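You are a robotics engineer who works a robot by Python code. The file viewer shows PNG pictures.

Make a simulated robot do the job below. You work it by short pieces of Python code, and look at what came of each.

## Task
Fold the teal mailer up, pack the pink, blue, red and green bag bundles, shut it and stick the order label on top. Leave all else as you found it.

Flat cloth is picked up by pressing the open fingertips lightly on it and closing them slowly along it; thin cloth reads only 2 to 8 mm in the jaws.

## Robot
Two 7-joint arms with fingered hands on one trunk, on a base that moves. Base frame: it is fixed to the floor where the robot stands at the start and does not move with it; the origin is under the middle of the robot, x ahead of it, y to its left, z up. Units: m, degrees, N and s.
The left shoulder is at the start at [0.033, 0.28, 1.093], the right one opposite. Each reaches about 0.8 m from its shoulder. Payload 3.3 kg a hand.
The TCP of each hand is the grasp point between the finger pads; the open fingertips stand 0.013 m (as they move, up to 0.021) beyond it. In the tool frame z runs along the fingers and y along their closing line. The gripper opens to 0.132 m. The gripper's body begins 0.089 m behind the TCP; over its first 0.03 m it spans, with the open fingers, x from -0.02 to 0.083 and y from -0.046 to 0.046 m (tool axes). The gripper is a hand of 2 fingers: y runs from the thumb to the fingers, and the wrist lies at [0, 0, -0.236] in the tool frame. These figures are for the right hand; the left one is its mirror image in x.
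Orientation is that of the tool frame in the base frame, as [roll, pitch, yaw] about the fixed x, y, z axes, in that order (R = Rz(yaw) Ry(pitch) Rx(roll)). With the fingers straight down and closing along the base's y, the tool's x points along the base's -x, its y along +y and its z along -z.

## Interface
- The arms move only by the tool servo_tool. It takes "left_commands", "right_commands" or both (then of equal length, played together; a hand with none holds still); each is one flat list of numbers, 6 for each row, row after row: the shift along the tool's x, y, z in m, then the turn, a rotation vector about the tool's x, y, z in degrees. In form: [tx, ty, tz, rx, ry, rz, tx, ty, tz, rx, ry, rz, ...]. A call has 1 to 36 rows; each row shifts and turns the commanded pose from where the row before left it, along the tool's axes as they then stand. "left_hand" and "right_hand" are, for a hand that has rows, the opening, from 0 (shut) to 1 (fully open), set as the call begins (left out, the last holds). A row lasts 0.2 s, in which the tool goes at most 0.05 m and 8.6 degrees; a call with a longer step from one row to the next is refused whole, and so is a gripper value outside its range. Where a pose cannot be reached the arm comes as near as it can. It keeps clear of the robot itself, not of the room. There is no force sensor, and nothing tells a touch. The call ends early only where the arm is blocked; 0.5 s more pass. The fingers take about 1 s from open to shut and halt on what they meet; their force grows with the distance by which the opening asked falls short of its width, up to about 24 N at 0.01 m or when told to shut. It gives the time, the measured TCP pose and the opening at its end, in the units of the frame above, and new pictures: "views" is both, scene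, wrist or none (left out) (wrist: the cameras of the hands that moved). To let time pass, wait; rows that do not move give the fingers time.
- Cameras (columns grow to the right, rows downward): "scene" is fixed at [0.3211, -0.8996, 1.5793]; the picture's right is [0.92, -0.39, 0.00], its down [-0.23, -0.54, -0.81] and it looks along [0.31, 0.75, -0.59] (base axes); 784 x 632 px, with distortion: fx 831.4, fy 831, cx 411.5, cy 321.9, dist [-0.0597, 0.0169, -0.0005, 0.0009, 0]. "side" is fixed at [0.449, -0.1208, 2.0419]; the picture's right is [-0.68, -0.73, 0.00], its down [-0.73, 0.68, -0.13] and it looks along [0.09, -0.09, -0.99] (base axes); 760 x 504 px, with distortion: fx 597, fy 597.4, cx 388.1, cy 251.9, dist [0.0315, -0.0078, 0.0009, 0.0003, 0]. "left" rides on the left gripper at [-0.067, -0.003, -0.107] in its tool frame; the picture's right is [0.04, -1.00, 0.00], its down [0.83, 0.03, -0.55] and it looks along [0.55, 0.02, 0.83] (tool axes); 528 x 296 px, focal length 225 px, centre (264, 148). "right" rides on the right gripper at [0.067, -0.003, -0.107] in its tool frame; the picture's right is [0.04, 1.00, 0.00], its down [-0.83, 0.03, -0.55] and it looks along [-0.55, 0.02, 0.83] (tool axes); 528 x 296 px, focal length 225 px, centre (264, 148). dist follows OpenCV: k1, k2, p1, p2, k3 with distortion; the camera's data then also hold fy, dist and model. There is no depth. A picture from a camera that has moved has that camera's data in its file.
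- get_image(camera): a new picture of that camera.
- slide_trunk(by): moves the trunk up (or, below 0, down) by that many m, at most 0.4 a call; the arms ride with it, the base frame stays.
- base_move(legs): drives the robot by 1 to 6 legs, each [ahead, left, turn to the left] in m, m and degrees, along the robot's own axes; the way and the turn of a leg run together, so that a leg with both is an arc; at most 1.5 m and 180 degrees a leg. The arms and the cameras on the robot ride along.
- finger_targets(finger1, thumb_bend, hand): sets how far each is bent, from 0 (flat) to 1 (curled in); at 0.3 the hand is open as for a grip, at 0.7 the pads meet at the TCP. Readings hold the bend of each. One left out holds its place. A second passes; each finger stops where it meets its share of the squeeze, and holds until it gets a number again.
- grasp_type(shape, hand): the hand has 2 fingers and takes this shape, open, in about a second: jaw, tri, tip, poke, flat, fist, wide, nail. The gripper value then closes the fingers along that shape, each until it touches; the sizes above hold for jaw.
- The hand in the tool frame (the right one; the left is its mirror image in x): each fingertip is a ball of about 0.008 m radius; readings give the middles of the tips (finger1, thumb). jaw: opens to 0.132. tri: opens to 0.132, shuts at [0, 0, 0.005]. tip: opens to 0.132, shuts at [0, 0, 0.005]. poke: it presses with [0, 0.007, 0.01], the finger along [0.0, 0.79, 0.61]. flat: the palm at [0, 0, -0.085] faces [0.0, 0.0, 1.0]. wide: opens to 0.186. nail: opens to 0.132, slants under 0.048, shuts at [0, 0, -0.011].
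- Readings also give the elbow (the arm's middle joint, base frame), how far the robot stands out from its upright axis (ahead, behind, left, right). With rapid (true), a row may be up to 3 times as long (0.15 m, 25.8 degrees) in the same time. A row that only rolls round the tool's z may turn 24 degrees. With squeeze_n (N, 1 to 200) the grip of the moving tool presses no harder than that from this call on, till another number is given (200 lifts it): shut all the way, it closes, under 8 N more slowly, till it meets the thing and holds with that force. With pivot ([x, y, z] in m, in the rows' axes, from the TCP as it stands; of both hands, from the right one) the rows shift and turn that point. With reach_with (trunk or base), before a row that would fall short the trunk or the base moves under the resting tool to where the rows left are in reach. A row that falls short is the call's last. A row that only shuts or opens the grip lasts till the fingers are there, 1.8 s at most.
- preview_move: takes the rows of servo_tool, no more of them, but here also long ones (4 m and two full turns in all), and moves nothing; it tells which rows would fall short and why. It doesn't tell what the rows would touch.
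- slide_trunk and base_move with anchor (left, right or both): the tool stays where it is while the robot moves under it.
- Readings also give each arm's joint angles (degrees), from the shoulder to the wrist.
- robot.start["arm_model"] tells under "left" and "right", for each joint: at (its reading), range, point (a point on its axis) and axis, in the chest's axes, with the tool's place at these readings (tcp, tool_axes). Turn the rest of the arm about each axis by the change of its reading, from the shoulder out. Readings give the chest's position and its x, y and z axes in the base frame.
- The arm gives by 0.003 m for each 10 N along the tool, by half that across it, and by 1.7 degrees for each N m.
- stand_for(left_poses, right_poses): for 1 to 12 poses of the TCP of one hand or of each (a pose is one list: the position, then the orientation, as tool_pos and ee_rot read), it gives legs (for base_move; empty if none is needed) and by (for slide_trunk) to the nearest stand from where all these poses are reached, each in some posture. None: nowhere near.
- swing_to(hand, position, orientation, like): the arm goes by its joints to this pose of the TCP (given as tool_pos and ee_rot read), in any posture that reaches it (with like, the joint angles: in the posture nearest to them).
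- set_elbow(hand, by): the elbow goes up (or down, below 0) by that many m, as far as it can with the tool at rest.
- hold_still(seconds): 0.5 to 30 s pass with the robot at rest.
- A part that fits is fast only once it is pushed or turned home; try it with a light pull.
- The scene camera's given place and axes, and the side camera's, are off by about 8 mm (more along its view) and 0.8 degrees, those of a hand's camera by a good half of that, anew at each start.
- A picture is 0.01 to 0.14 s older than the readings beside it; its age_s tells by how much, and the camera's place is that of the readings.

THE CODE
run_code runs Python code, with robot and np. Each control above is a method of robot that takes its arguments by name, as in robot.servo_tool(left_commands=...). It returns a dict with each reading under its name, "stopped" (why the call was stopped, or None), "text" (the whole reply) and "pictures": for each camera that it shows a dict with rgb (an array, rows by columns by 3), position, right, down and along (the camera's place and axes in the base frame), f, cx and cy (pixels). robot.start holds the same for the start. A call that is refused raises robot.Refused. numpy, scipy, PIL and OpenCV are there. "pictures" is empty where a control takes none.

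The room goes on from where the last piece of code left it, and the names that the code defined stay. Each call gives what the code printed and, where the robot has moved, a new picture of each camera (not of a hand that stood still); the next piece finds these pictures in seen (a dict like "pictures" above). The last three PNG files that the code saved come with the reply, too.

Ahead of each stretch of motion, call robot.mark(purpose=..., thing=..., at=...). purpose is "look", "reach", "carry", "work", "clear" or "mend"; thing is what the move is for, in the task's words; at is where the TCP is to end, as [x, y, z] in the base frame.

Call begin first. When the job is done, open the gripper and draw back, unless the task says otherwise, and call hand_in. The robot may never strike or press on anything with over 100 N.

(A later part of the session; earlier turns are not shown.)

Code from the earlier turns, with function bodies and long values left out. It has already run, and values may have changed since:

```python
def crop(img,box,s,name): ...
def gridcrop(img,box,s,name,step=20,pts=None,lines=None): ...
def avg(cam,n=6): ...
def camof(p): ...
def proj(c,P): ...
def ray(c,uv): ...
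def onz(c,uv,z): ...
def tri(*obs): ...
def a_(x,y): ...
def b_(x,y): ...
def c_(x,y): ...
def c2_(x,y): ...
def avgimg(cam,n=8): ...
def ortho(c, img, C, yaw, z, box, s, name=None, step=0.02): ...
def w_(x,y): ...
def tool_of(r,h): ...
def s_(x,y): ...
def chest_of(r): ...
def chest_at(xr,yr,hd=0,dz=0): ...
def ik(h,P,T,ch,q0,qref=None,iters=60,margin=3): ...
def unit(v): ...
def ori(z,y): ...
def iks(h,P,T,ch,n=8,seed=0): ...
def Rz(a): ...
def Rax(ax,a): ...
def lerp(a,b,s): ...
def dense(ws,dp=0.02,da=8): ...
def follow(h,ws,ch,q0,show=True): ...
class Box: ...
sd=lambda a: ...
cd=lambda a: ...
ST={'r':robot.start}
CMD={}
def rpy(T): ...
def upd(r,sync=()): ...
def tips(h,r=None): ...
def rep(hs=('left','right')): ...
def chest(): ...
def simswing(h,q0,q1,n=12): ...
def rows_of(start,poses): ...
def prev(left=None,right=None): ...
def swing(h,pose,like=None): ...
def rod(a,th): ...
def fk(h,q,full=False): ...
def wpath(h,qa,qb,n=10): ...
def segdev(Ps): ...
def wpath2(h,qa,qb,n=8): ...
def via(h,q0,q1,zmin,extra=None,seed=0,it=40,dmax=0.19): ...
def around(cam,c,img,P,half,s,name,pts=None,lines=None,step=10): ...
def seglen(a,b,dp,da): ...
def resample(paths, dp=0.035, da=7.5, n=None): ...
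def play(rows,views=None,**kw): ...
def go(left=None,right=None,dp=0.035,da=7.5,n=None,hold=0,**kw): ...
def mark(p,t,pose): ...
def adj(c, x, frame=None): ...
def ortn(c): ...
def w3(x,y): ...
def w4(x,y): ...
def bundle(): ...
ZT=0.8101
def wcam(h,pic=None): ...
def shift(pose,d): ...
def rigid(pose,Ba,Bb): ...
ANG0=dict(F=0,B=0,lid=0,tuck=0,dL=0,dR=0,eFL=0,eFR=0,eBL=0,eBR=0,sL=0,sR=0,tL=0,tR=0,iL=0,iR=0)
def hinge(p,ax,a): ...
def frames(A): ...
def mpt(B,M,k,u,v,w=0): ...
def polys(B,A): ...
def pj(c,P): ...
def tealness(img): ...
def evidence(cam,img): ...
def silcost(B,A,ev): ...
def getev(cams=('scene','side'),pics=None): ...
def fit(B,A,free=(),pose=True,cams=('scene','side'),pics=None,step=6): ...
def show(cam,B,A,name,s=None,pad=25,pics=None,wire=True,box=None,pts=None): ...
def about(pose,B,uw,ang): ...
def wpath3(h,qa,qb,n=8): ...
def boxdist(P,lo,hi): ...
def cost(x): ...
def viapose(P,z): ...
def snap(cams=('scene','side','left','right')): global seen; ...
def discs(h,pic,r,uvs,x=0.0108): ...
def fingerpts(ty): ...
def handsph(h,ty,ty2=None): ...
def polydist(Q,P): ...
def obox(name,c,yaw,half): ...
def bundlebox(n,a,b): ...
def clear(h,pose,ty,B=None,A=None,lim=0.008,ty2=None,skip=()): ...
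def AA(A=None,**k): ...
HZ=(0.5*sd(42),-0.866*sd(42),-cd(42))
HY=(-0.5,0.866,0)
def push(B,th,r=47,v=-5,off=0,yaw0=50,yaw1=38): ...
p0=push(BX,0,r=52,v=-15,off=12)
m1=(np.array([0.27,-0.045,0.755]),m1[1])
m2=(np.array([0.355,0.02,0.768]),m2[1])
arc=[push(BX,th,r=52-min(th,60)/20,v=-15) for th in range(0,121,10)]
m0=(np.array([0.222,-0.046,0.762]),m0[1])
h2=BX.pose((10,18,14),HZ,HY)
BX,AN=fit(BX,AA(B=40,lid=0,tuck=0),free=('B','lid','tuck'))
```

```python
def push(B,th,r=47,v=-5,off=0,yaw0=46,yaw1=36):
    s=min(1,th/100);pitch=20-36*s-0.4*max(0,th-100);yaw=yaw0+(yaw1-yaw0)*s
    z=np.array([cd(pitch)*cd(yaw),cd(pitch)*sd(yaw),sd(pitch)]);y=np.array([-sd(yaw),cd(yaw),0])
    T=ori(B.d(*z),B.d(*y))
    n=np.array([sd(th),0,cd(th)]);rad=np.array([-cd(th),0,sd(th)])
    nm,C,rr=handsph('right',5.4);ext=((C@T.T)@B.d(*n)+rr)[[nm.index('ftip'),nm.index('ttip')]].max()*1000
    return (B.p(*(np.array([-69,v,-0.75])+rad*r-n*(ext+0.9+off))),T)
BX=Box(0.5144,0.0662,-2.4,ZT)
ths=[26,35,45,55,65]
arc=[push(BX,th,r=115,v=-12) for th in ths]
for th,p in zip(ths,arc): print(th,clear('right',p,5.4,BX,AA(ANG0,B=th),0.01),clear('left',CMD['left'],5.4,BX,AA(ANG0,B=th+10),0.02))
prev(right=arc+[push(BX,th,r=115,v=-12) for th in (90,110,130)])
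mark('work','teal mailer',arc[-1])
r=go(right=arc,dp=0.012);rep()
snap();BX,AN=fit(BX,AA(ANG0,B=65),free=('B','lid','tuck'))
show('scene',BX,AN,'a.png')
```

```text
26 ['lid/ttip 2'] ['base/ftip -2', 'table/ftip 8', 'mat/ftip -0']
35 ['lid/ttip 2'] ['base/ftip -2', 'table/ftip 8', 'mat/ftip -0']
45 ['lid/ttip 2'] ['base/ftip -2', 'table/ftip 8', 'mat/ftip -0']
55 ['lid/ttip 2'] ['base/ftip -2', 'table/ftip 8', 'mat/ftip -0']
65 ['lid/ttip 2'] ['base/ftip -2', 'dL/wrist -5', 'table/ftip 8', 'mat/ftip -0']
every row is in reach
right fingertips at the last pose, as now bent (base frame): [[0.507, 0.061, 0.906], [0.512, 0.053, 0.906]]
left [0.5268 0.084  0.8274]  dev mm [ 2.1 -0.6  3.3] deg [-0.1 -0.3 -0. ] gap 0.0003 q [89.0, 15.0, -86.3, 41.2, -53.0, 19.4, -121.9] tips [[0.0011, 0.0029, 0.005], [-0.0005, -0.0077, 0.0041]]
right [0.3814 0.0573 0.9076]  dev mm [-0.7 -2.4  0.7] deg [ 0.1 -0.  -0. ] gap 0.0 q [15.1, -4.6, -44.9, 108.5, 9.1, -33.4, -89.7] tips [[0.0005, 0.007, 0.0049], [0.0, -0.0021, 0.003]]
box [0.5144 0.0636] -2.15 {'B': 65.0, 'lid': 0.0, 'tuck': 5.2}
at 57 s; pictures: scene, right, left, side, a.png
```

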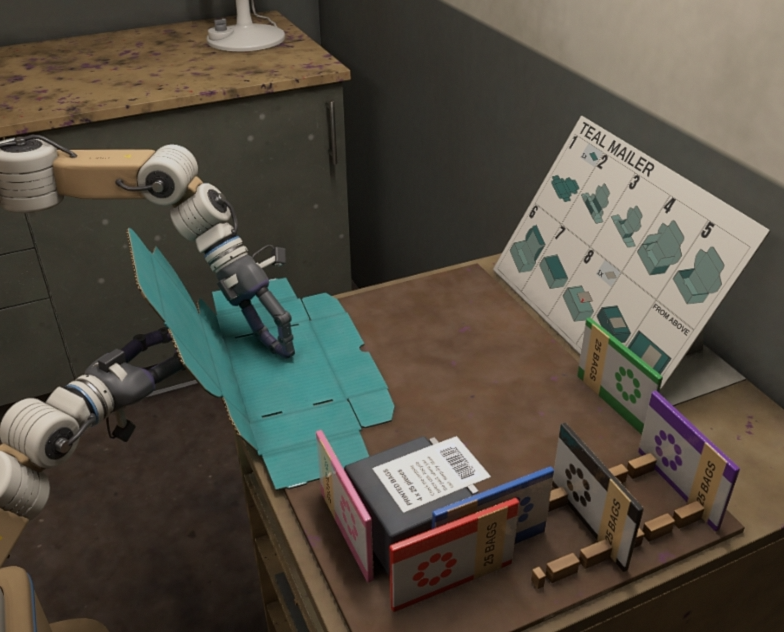

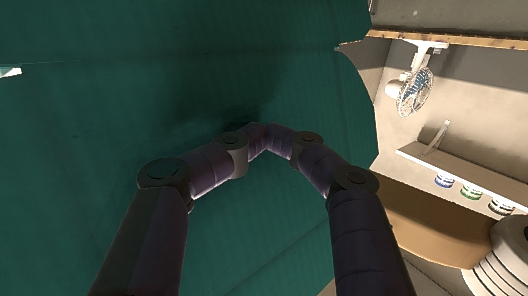

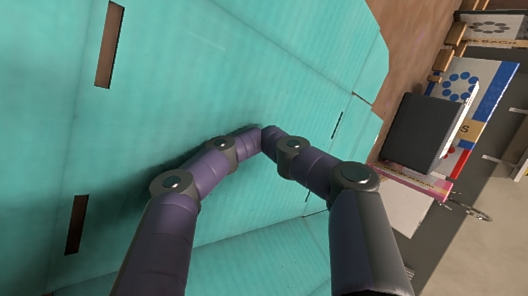

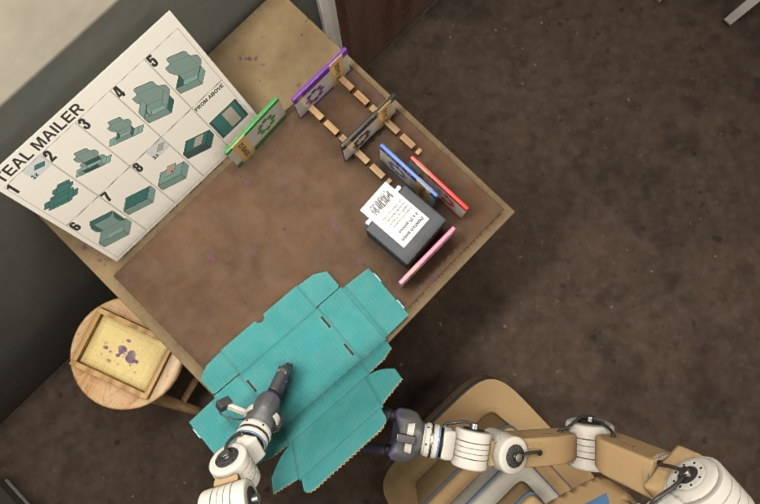

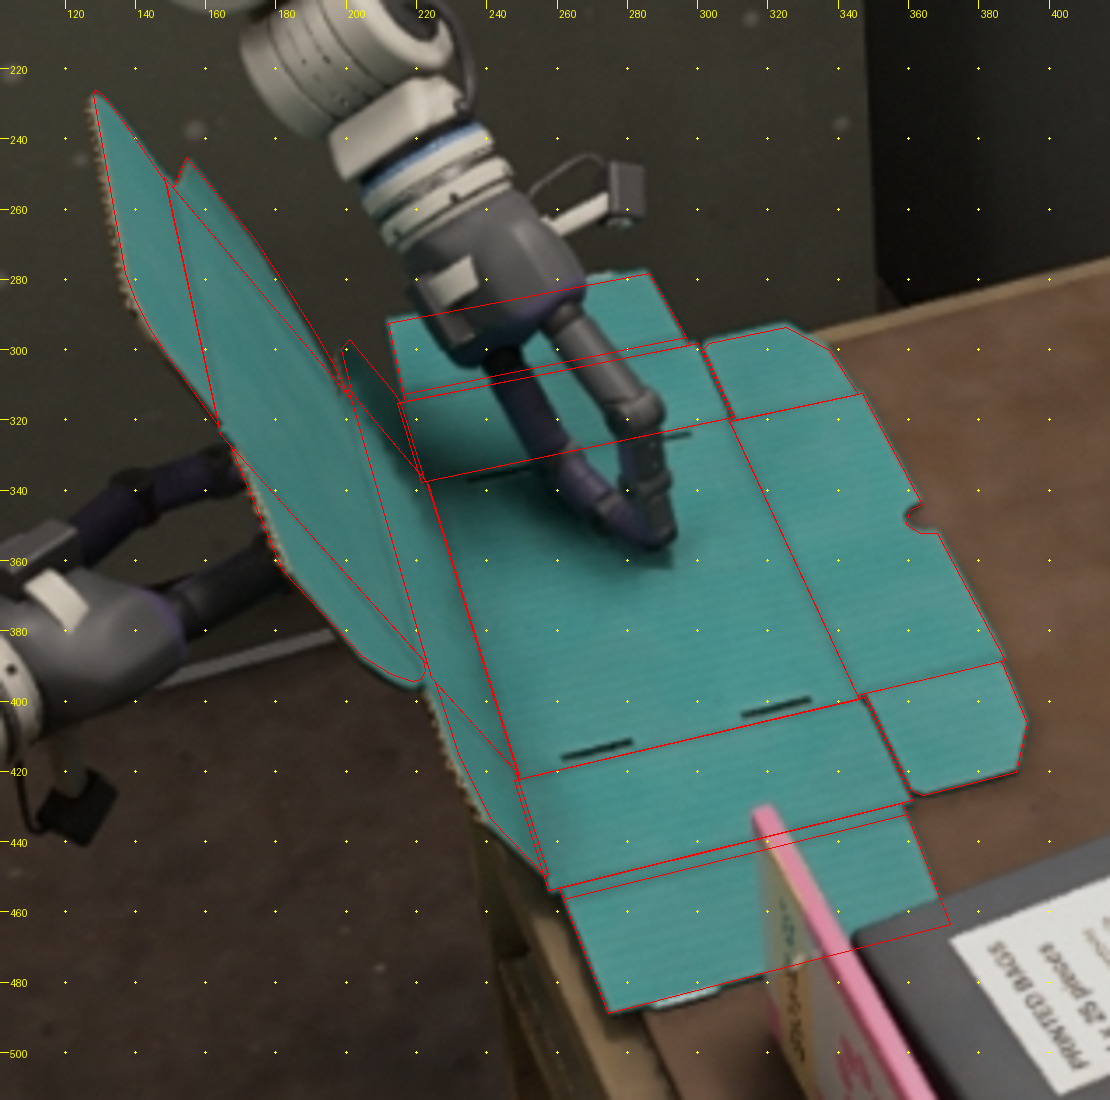

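```python
BX=Box(0.5144,0.0645,-2.3,ZT)
h3=BX.pose((38,120,14.5),HZ,HY)
ths=[68,72,78,86,95,104]
arc=[push(BX,th,r=112,v=-12) for th in ths]
lw=[lerp(CMD['left'],h3,s) for s in (0.3,0.6,0.85,1,1,1)]
for th,p,l in zip(ths,arc,lw): print(th,clear('right',p,5.4,BX,AA(ANG0,B=th),0.01),clear('left',l,5.4,BX,AA(ANG0,B=th),0.02))
for th in (110,115,120,125): print(th,clear('left',h3,5.4,BX,AA(ANG0,B=th),0.02))
prev(left=lw,right=arc)
```

```text
68 ['lid/ttip 2'] ['base/ftip -2', 'sL/fmid 12', 'table/ftip 8', 'mat/ftip -0']
72 ['lid/ttip 2'] ['base/ftip -1', 'sL/fdist 7', 'table/ftip 9', 'mat/ftip 0']
78 ['lid/ttip 2'] ['base/ftip -1', 'sL/ftip -1', 'tL/fmid 16', 'table/ftip 9', 'mat/ftip 0']
86 ['lid/ttip 2'] ['base/ttip 10', 'sL/ftip -1', 'tL/fmid 11', 'iL/fmid 12', 'table/ftip 9', 'mat/ftip 0']
95 ['lid/ttip 2'] ['base/ttip 10', 'sL/ftip -1', 'tL/fmid 11', 'iL/fmid 12', 'table/ftip 9', 'mat/ftip 0']
104 ['lid/ttip 2'] ['base/ttip 10', 'sL/ftip -1', 'tL/fmid 11', 'iL/fmid 12', 'table/ftip 9', 'mat/ftip 0']
110 ['base/ttip 10', 'dL/palm 17', 'sL/ftip -1', 'tL/fmid 11', 'iL/fmid 12', 'table/ftip 9', 'mat/ftip 0']
115 ['base/ttip 10', 'dL/palm 9', 'sL/ftip -1', 'tL/fmid 11', 'iL/fmid 12', 'table/ftip 9', 'mat/ftip 0']
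120 ['base/ttip 10', 'dL/palm 1', 'sL/ftip -1', 'tL/fmid 11', 'iL/fmid 12', 'table/ftip 9', 'mat/ftip 0']
125 ['base/ttip 10', 'dL/palm -4', 'sL/ftip -1', 'tL/fmid 11', 'iL/fmid 12', 'table/ftip 9', 'mat/ftip 0']
every row is in reach
left fingertips at the last pose, as now bent (base frame): [[0.558, 0.18, 0.819], [0.561, 0.174, 0.826]]
right fingertips at the last pose, as now bent (base frame): [[0.456, 0.062, 0.921], [0.46, 0.054, 0.922]]
at 57 s; pictures: scene, side
```

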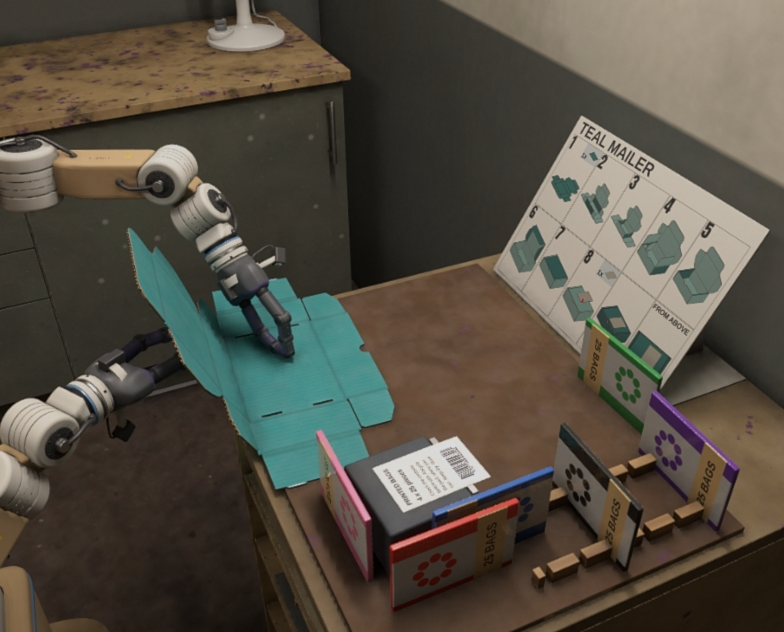

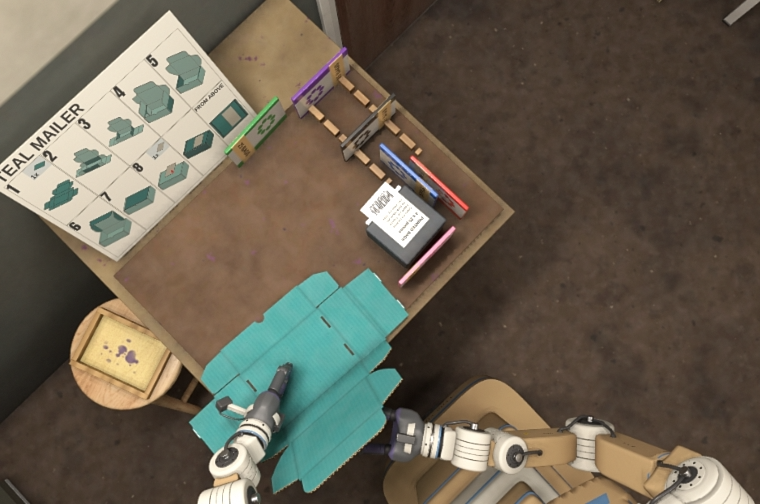

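```python
mark('work','teal mailer',arc[-1])
r=go(left=lw,right=arc,dp=0.013);rep()
snap();BX,AN=fit(BX,AA(ANG0,B=104),free=('B','lid','tuck'))
show('scene',BX,AN,'a.png')
r=go(right=[push(BX,th,r=112,v=-12) for th in (95,85,76)],dp=0.018);rep(['right'])
snap();BX,AN=fit(BX,AA(AN,B=85),free=('B','lid','tuck'))
show('scene',BX,AN,'b.png')
```

```text
left [0.5587 0.1801 0.827 ]  dev mm [ 1.5 -2.8  2.4] deg [ 0.  -0.2 -0.2] gap 0.0003 q [90.8, 9.8, -126.2, 13.9, -23.9, 59.7, -102.7] tips [[-0.0004, 0.0021, 0.0047], [-0.0005, -0.0077, 0.0041]]
right [0.4561 0.0524 0.9211]  dev mm [ 0.  -2.4 -0.9] deg [ 0.3 -0.2 -0.1] gap 0.0 q [34.6, -8.2, -39.6, 97.4, 0.8, -54.5, -76.3] tips [[0.0005, 0.007, 0.0049], [0.0, -0.0021, 0.003]]
box [0.5215 0.0634] 0.7 {'B': 96.5, 'lid': 7.5, 'tuck': -7.9}
right [0.4101 0.0488 0.9125]  dev mm [ 0.2 -1.2 -1.6] deg [-0.1  0.1 -0.1] gap 0.0 q [23.4, -2.0, -41.0, 106.3, -0.9, -40.0, -78.1] tips [[0.0005, 0.007, 0.0049], [0.0, -0.0021, 0.003]]
box [0.523  0.0634] 0.45 {'B': 73.0, 'lid': 4.1, 'tuck': -1.9}
at 61 s; pictures: scene, right, left, side, a.png, b.png
```

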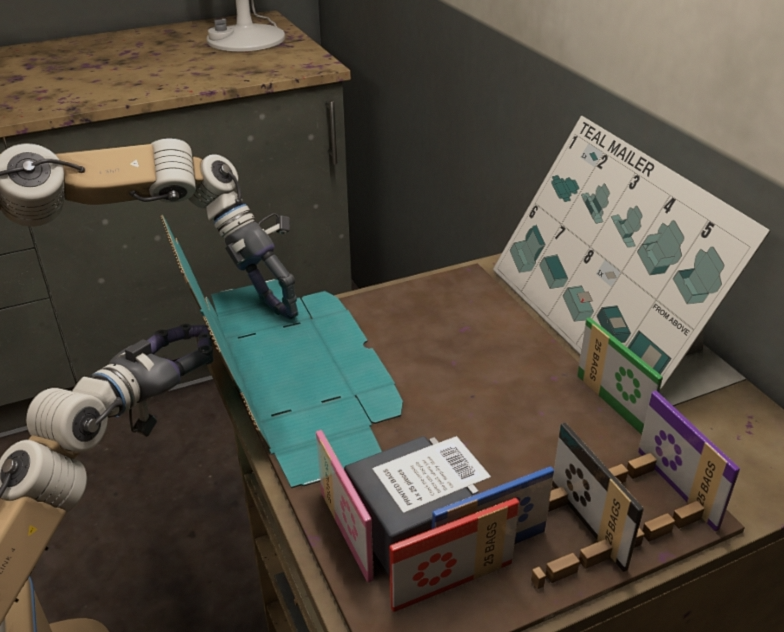

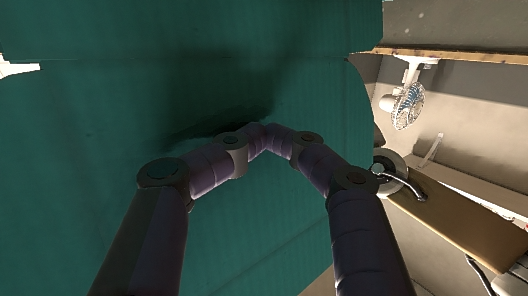

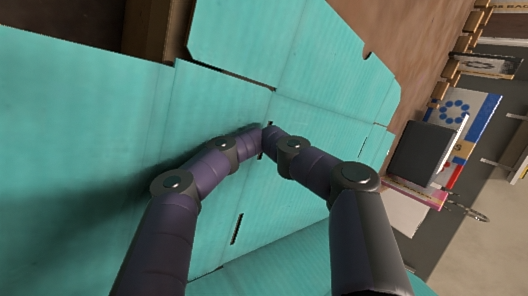

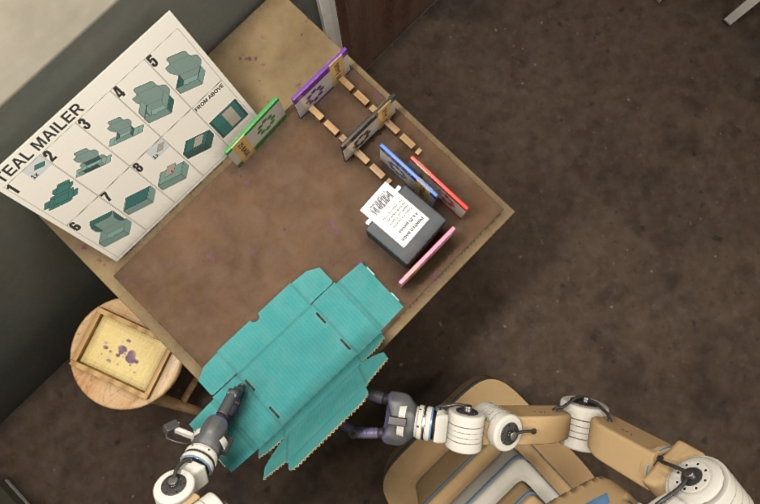

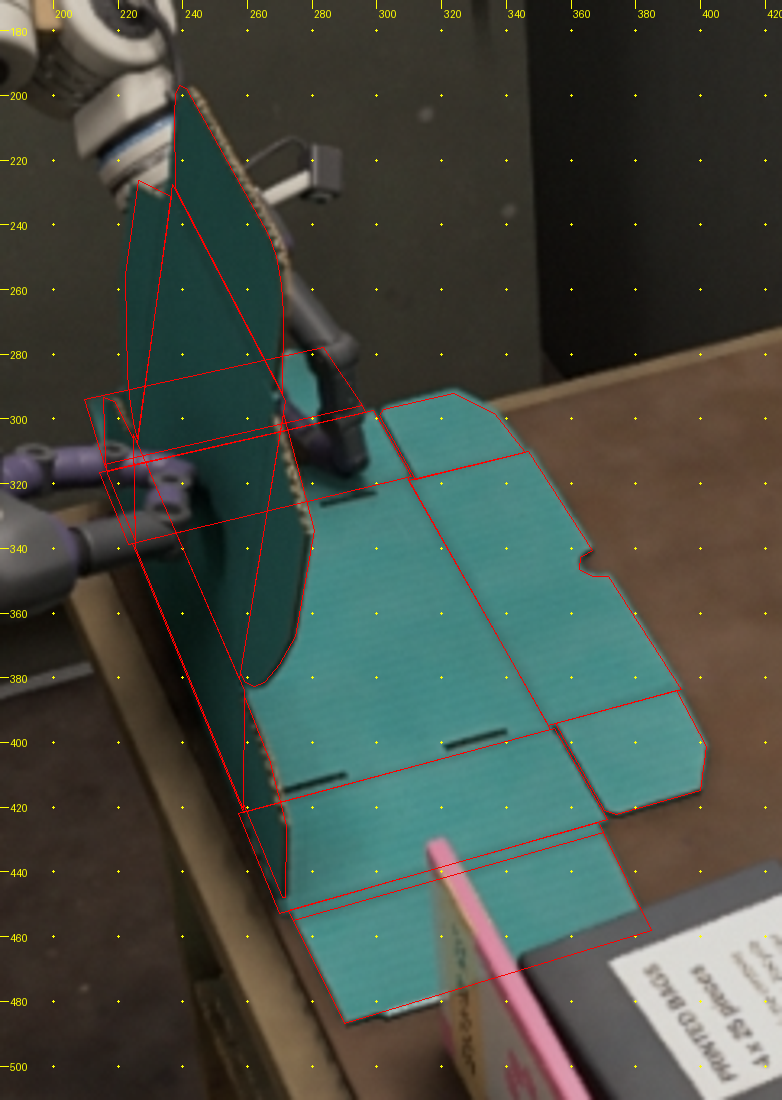

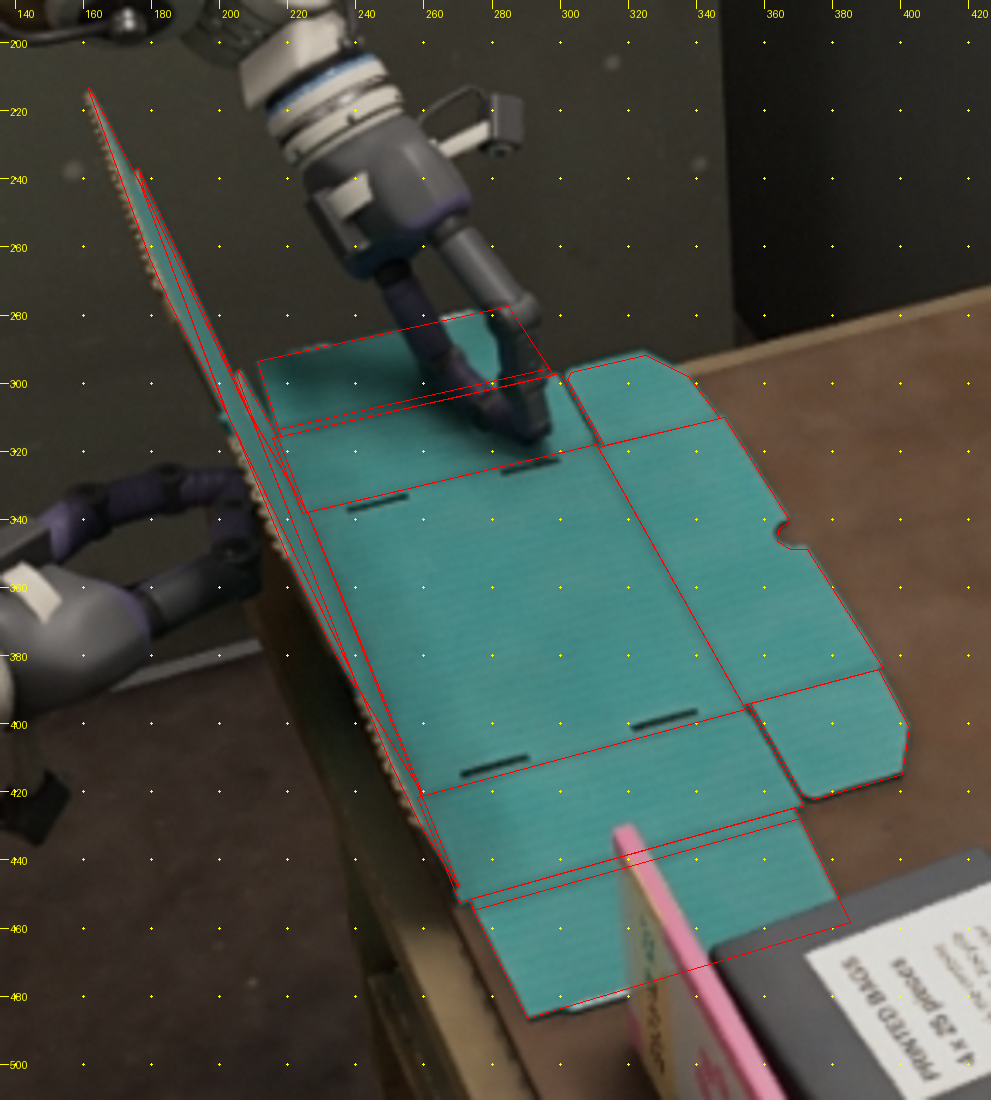

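```python
r=go(right=[push(BX,th,r=112,v=-12) for th in (62,54)],dp=0.018);rep(['right'])
snap();BX,AN=fit(BX,AA(AN,B=68,lid=0,tuck=0),free=('B',))
show('scene',BX,AN,'a.png');show('side',BX,AN,'b.png')
```

```text
right [0.3755 0.0493 0.8921]  dev mm [-0.4 -0.9  1.2] deg [-0.2 -0.  -0.4] gap 0.0 q [14.8, 1.9, -44.7, 106.5, 3.7, -23.1, -82.6] tips [[0.0005, 0.007, 0.0049], [0.0, -0.0021, 0.003]]
box [0.523  0.0634] 0.45 {'B': 53.0}
at 62 s; pictures: scene, right, side, a.png, b.png
```

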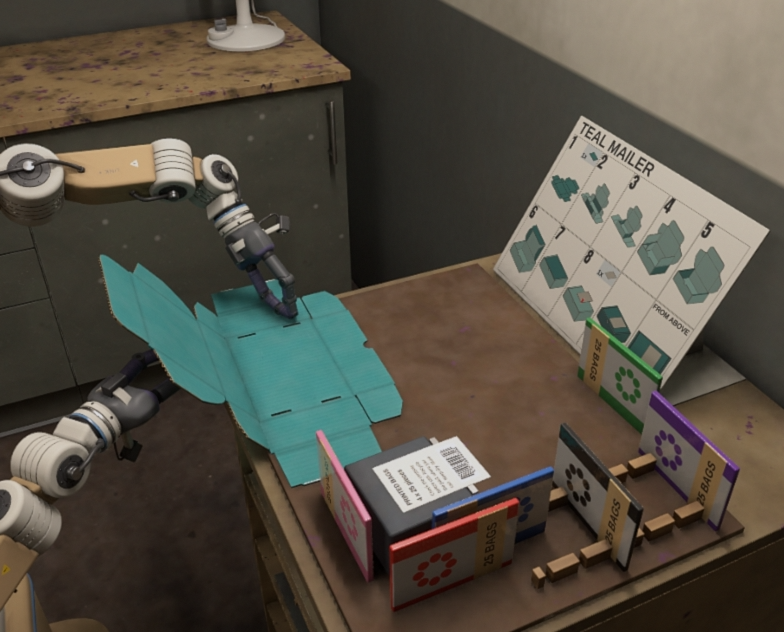

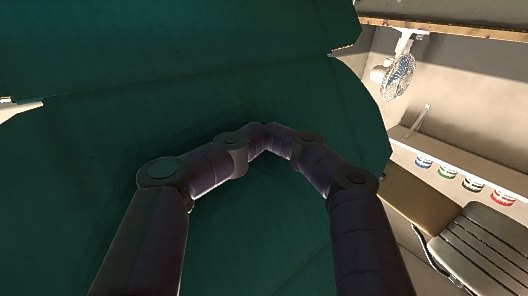

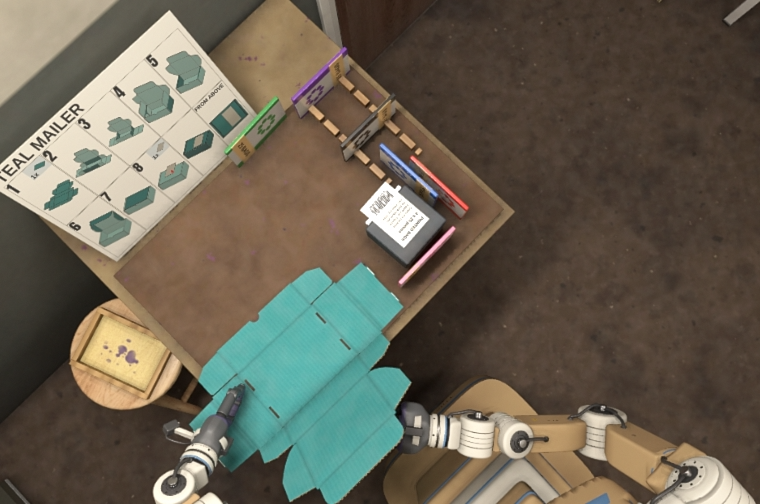

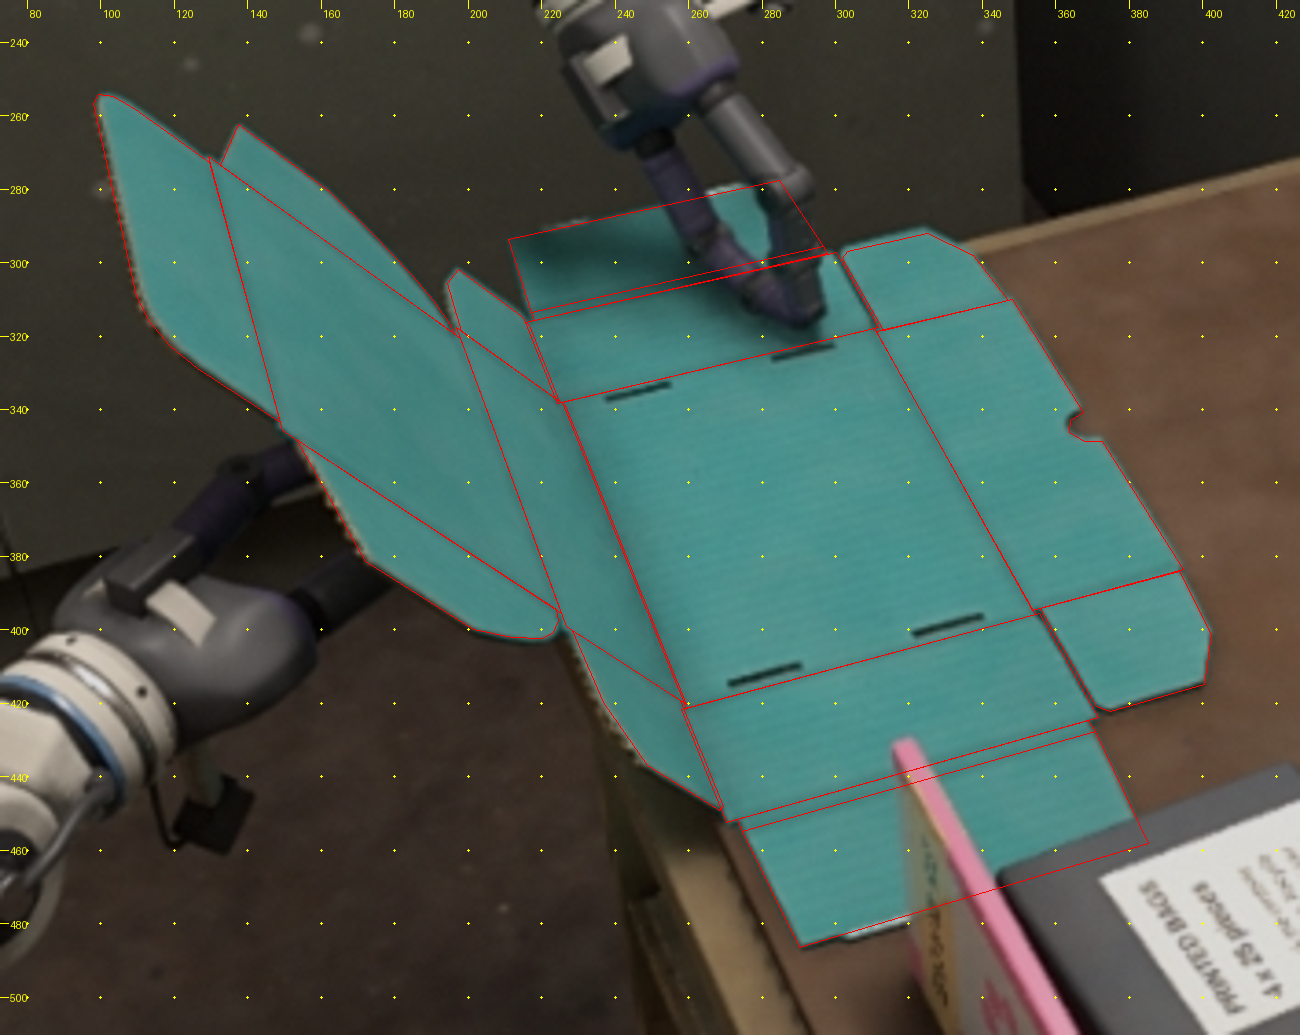

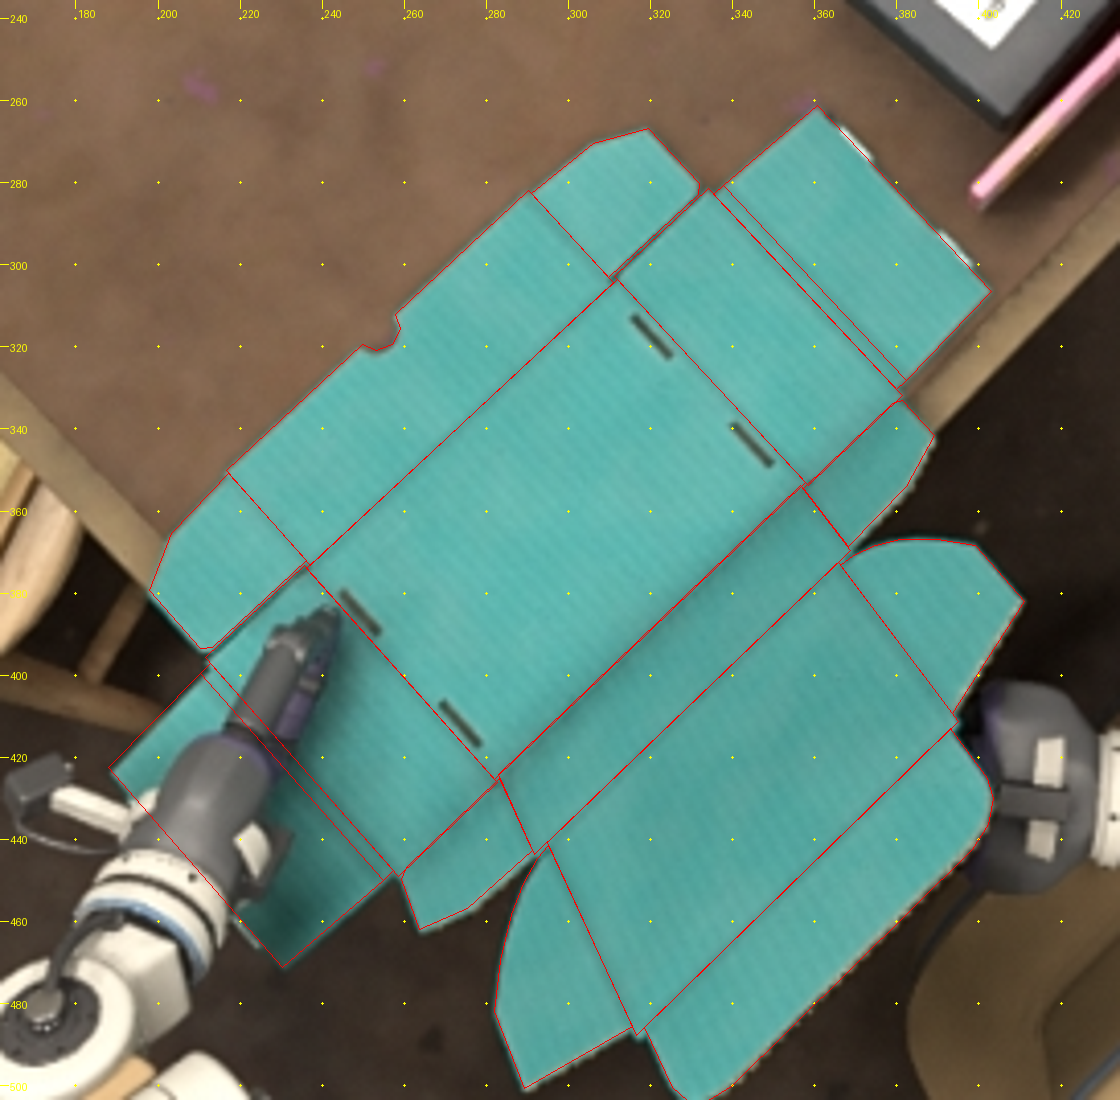

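```python
r=go(right=[push(BX,th,r=112,v=-12) for th in (44,36)],dp=0.018);rep(['right'])
snap();BX,AN=fit(BX,AA(AN,B=45,lid=0,tuck=0),free=('B',),pose=False)
show('scene',BX,AN,'a.png',pts=tips('right'))
```

```text
right [0.3553 0.0487 0.8647]  dev mm [ 0.1 -1.4  1. ] deg [-0.1  0.3 -0.3] gap 0.0 q [10.6, 4.1, -46.2, 100.7, 4.3, -6.2, -83.0] tips [[0.0005, 0.007, 0.0049], [0.0, -0.0021, 0.003]]
box [0.523  0.0634] 0.45 {'B': 37.9}
at 63 s; pictures: scene, right, side, a.png
```

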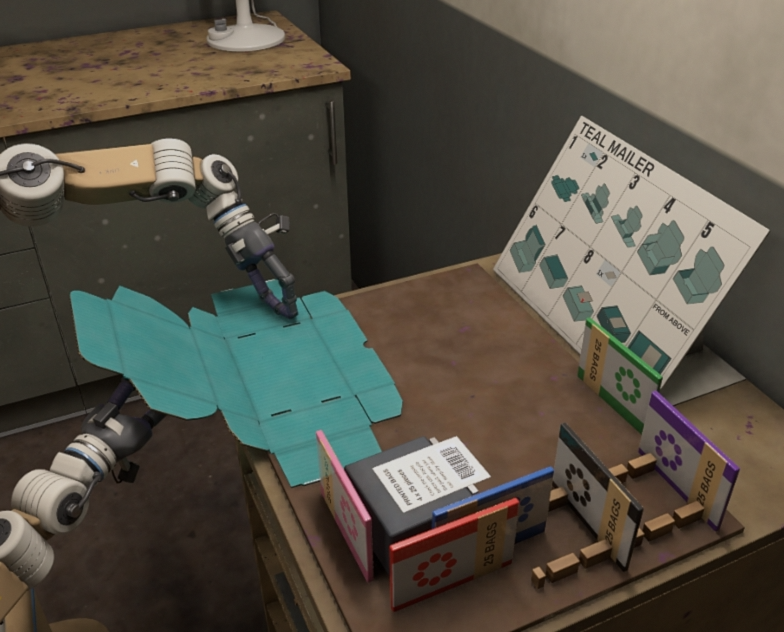

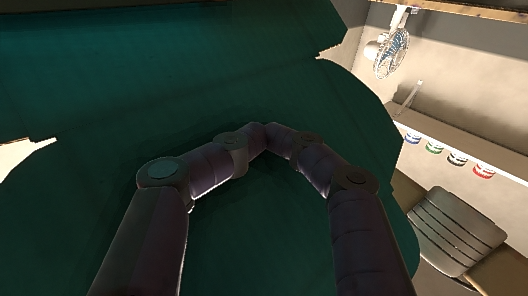

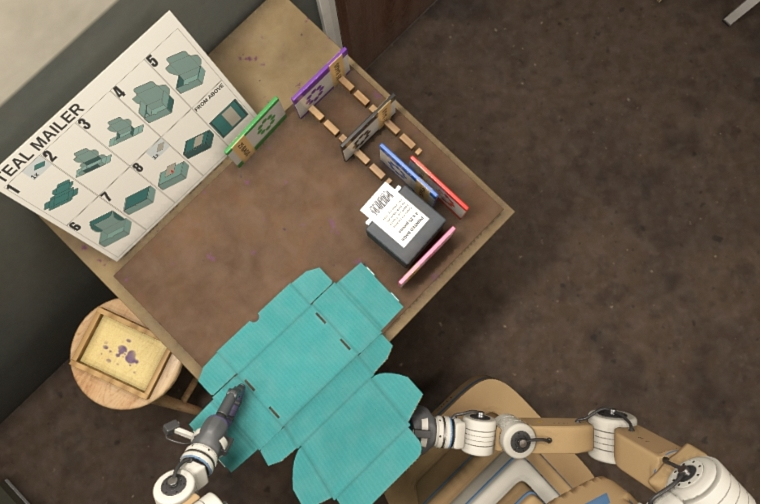

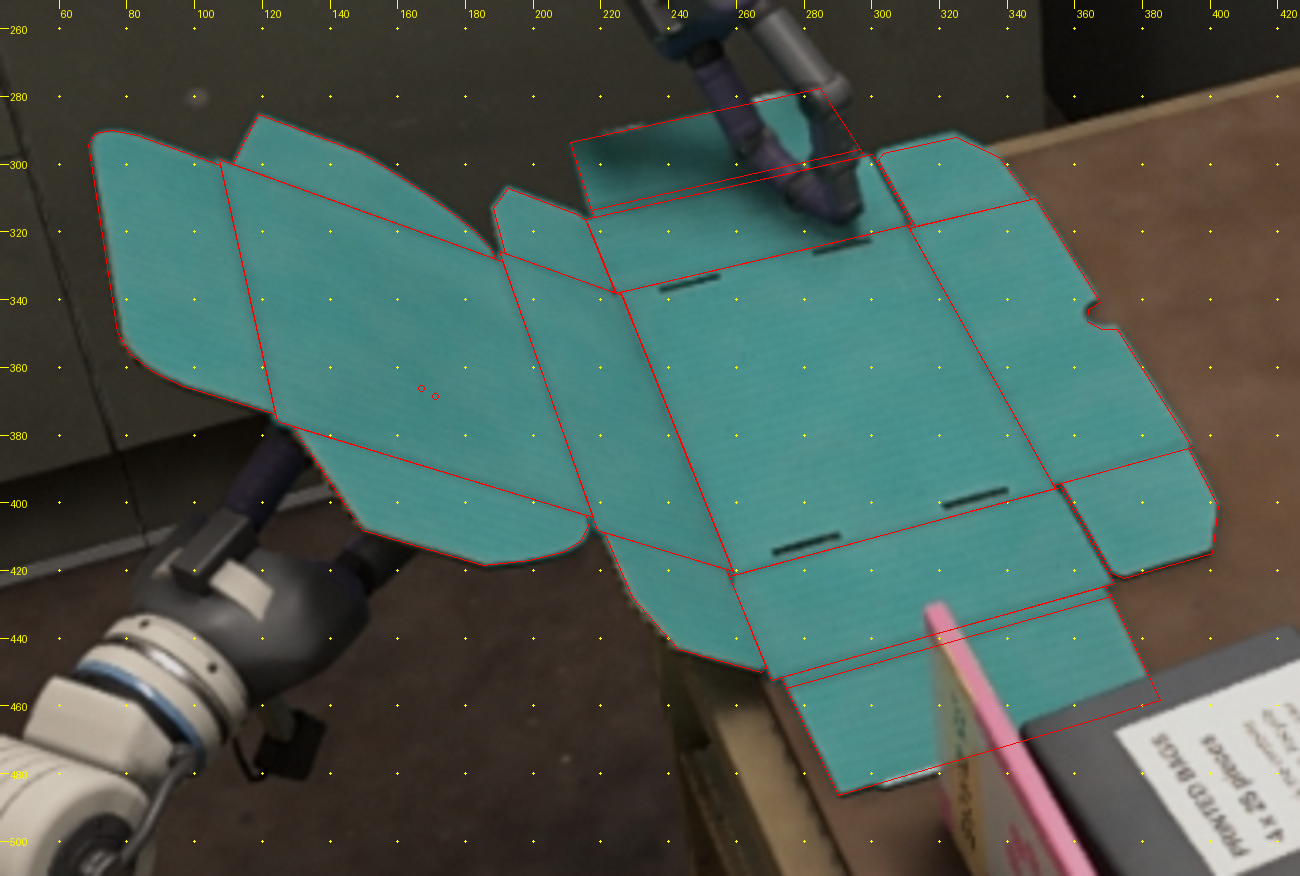

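```python
def nailpts(ty,sg):
    J=fingerpts(ty);a=unit(J[3]-J[2]);d=np.array([a[1],-a[0]])
    e=J[3]+10*a+8.6*d
    return np.array([[x,sg*e[0],e[1]] for x in (-6.3,6.3)])/1000
def extent(T,dirw,ty=5.4,sides=(1,-1)):
    # how far the fingertips (ball or nail) reach from the TCP along a world direction
    d=T.T@dirw;m=-1
    for sg in sides:
        J=fingerpts(ty)[3];m=max(m,(sg*J[0]*d[1]+J[1]*d[2]+8.8)/1000,(nailpts(ty,sg)@d).max())
    return m
def pushS(B,th,r=112,v=-50,al=28,off=0):
    n=np.array([sd(th),0,cd(th)]);rad=np.array([-cd(th),0,sd(th)])
    z=np.array([0,cd(al),0])+n*sd(al);x=unit(-n-z*(-n@z));T=ori(B.d(*z),B.d(*np.cross(z,x)))
    return (B.p(*(np.array([-69,v,-0.75])+rad*r-n*(extent(T,B.d(*n))*1000+0.9+off))),T)
BX=Box(0.523,0.0634,0.45,ZT)
ch2=chest_at(0.108,0.02)
ths=[46,60,75,90,105,120,135,148]
arc=[pushS(BX,th,al=28+max(0,th-80)*0.2) for th in ths]
L55=((0.15*sd(55),-0.99*sd(55),-cd(55)),(-0.99,-0.15,0))
T=BX.pose((0,0,0),*L55)[1];wl=extent(T,np.array([0,0,-1.]))*1000;print('contact height',wl,extent(CMD['left'][1],np.array([0,0,-1.])))
h4=BX.pose((50,122,wl-3.5),*L55)
for th,p in zip(ths,arc): print(th,p[0],clear('right',p,5.4,BX,AA(ANG0,B=th),0.015),clear('left',h4,5.4,BX,AA(ANG0,B=th),0.012))
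res=follow('right',[CMD['right'],arc[0]],chest(),ST['r']['right_joint angles'])
q,e,_=ik('right',*arc[0],ch2,res[-1][0],qref=res[-1][0]);follow('right',arc,ch2,q)
q,e,_=ik('left',*CMD['left'],ch2,ST['r']['left_joint angles'],qref=[95,30,-100,80,-45,20,-110]);follow('left',[CMD['left'],h4],ch2,q)
prev(right=[arc[0]]);
```

```text
contact height 15.093793866489746 0.018539988249103963
46 [0.3661 0.0122 0.8798] ['lid/ftip 4'] ['base/ftip 8', 'eFL/ttip 10', 'sL/ftip 0', 'iL/cam 12', 'table/ftip 10', 'mat/ftip 2']
60 [0.3858 0.0123 0.899 ] ['lid/ftip 4'] ['base/ftip 8', 'eFL/ttip 10', 'sL/ftip 0', 'iL/cam 12', 'table/ftip 10', 'mat/ftip 2']
75 [0.4113 0.0125 0.9138] ['lid/ttip 4'] ['base/ftip 8', 'eFL/ttip 10', 'sL/ftip 0', 'iL/cam 12', 'table/ftip 10', 'mat/ftip 2']
90 [0.4394 0.0127 0.9214] ['lid/ftip 5'] ['base/ftip 8', 'eFL/ttip 10', 'sL/ftip 0', 'iL/cam 12', 'table/ftip 10', 'mat/ftip 2']
105 [0.4683 0.013  0.9216] ['lid/ftip 5'] ['base/ftip 8', 'eFL/ttip 10', 'sL/ftip 0', 'iL/cam 12', 'table/ftip 10', 'mat/ftip 2']
120 [0.4964 0.0132 0.9144] ['lid/ttip 5'] ['base/ftip 8', 'eFL/ttip 10', 'sL/ftip 0', 'iL/cam 12', 'table/ftip 10', 'mat/ftip 2']
135 [0.5218 0.0134 0.9004] ['lid/ttip 6'] ['base/ftip 8', 'eFL/ttip 10', 'sL/ftip 0', 'iL/cam 12', 'table/ftip 10', 'mat/ftip 2']
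148 [0.5403 0.0135 0.8832] ['lid/ttip 6'] ['base/ftip 8', 'eFL/ttip 10', 'sL/ftip 0', 'iL/cam 12', 'table/ftip 10', 'mat/ftip 2']
    0 [0.355 0.05  0.864] [ 12.   6. -48. 101.   6.  -6. -81.] err 0.0000 elbow [ 0.   -0.31  0.8 ]
    1 [0.366 0.012 0.88 ] [ 28.  15. -41.  80. -23.  32. -14.] err 0.0000 elbow [ 0.08 -0.36  0.84]
    0 [0.366 0.012 0.88 ] [ -6.  34. -43. 120. -13.  25. -23.] err 0.0000 elbow [ 0.12 -0.41  0.84]
    1 [0.386 0.012 0.899] [ -6.  34. -40. 129. -12.  11.  -7.] err 0.0000 elbow [ 0.12 -0.41  0.84]
    2 [0.411 0.013 0.914] [ -1.  34. -38. 135. -14.  -4.  14.] err 0.0000 elbow [ 0.15 -0.41  0.84]
    3 [0.439 0.013 0.921] [  7.  34. -38. 138. -17. -19.  36.] err 0.0000 elbow [ 0.18 -0.41  0.84]
    4 [0.468 0.013 0.922] [ 20.  34. -40. 138. -26. -31.  63.] err 0.0000 elbow [ 0.24 -0.41  0.86]
    5 [0.496 0.013 0.914] [ 38.  35. -44. 135. -40. -35.  95.] err 0.0000 elbow [ 0.3  -0.41  0.89]
    6 [0.522 0.013 0.9  ] [ 53.  33. -49. 126. -52. -30. 122.] err 0.0000 elbow [ 0.35 -0.4   0.94]
    7 [0.54  0.014 0.883] [ 63.  31. -55. 116. -58. -21. 135.] err 0.0000 elbow [ 0.38 -0.39  0.97]
    0 [0.557 0.183 0.825] [ 90.  54. -95. 113. -42.  -1. -96.] err 0.0000 elbow [0.34 0.52 1.08]
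    1 [0.572 0.186 0.822] [ 73.  51. -76.  90. -47.  26. -39.] err 0.0000 elbow [0.34 0.51 1.03]
every row is in reach
right fingertips at the last pose, as now bent (base frame): [[0.363, 0.016, 0.887], [0.369, 0.014, 0.88]]
at 63 s; pictures: scene, side
```

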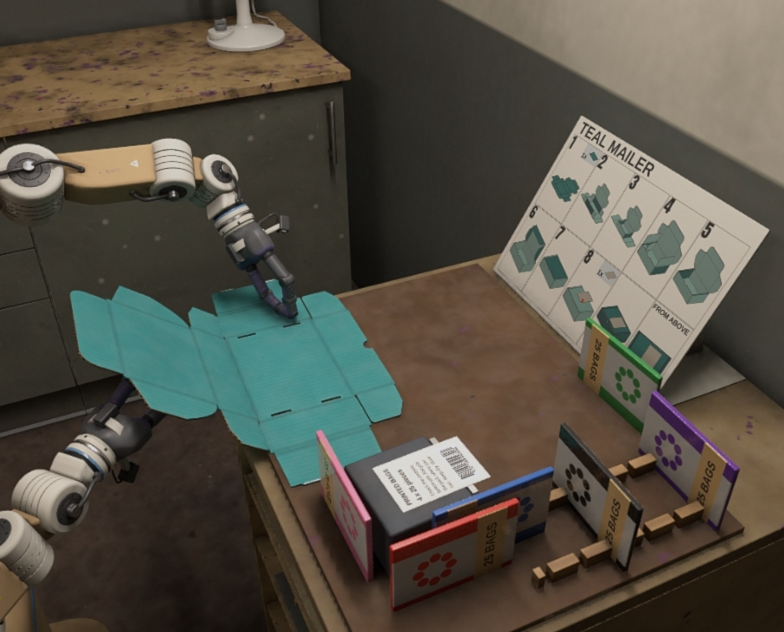

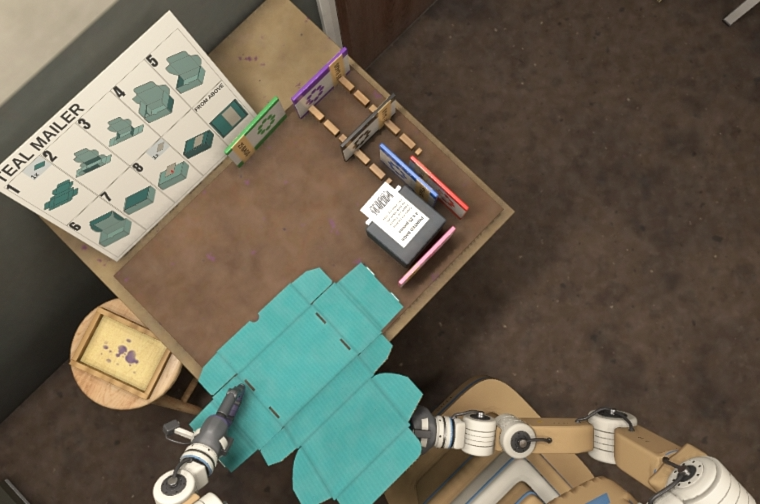

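```python
mark('work','teal mailer',arc[-1])
mid=lerp(CMD['right'],arc[0],0.5);print(clear('right',mid,5.4,BX,AA(ANG0,B=42),0.015))
r=go(right=[arc[0]],dp=0.02);rep(['right'])
r=upd(robot.base_move(legs=[[0.203,0.04,0]],anchor='both'));print(r['text']);rep()
snap();BX,AN=fit(BX,AA(AN,B=46),free=('B',))
```

```text
['lid/ttip 5']
right [0.3663 0.0102 0.8804]  dev mm [ 0.2 -2.   0.6] deg [-0.   0.3 -0.2] gap 0.0 q [26.1, 11.9, -32.8, 78.8, -32.4, 30.1, -19.9] tips [[0.0005, 0.007, 0.0049], [0.0001, -0.0036, 0.0031]]
clock: 69.8
left_tool_pos: [0.5581, 0.182, 0.8274]
left_ee_rot: [-137.8, 0.1, -152.2]
left_finger_gap: 0.0003
left_shape: wide
left_bend: [0.72, 0.7]
left_fingertips: [[-0.0009, 0.0015, 0.0041], [-0.0005, -0.0077, 0.0041]]
left_joint angles: [84.1, 53.6, -85.7, 111.6, -46.8, -1.8, -97.9]
left_elbow: [0.3325, 0.5165, 1.0645]
right_tool_pos: [0.3667, 0.0107, 0.8801]
right_ee_rot: [66.0, 37.7, 144.0]
right_finger_gap: 0.0
right_shape: jaw
right_bend: [0.7, 0.7]
right_fingertips: [[0.0005, 0.007, 0.0049], [0.0001, -0.0036, 0.0031]]
right_joint angles: [-12.4, 25.8, -29.0, 119.7, -28.0, 23.6, -26.6]
right_elbow: [0.0898, -0.3764, 0.829]
trunk travel left (down, up): [-0.376, 0.385]
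robot x, y, heading: [0.1027, 0.0175, -0.3]
stands out: [0.496, 0.302, 0.562, 0.465]
chest position: [0.1226, 0.0193, 1.0943]
chest axes: [[0.9979, 0.0025, -0.0651], [-0.0025, 1.0, -0.0001], [0.0651, 0.0002, 0.9979]]
left [0.5581 0.182  0.8274]  dev mm [ 0.9 -0.9  2.8] deg [-0.1 -0.2  0.1] gap 0.0003 q [84.1, 53.6, -85.7, 111.6, -46.8, -1.8, -97.9] tips [[-0.0009, 0.0015, 0.0041], [-0.0005, -0.0077, 0.0041]]
right [0.3667 0.0107 0.8801]  dev mm [ 0.6 -1.5  0.3] deg [-0.2  0.3 -0.2] gap 0.0 q [-12.4, 25.8, -29.0, 119.7, -28.0, 23.6, -26.6] tips [[0.0005, 0.007, 0.0049], [0.0001, -0.0036, 0.0031]]
box [0.5226 0.0642] 0.7 {'B': 44.5}
at 70 s; pictures: scene, right, side
```

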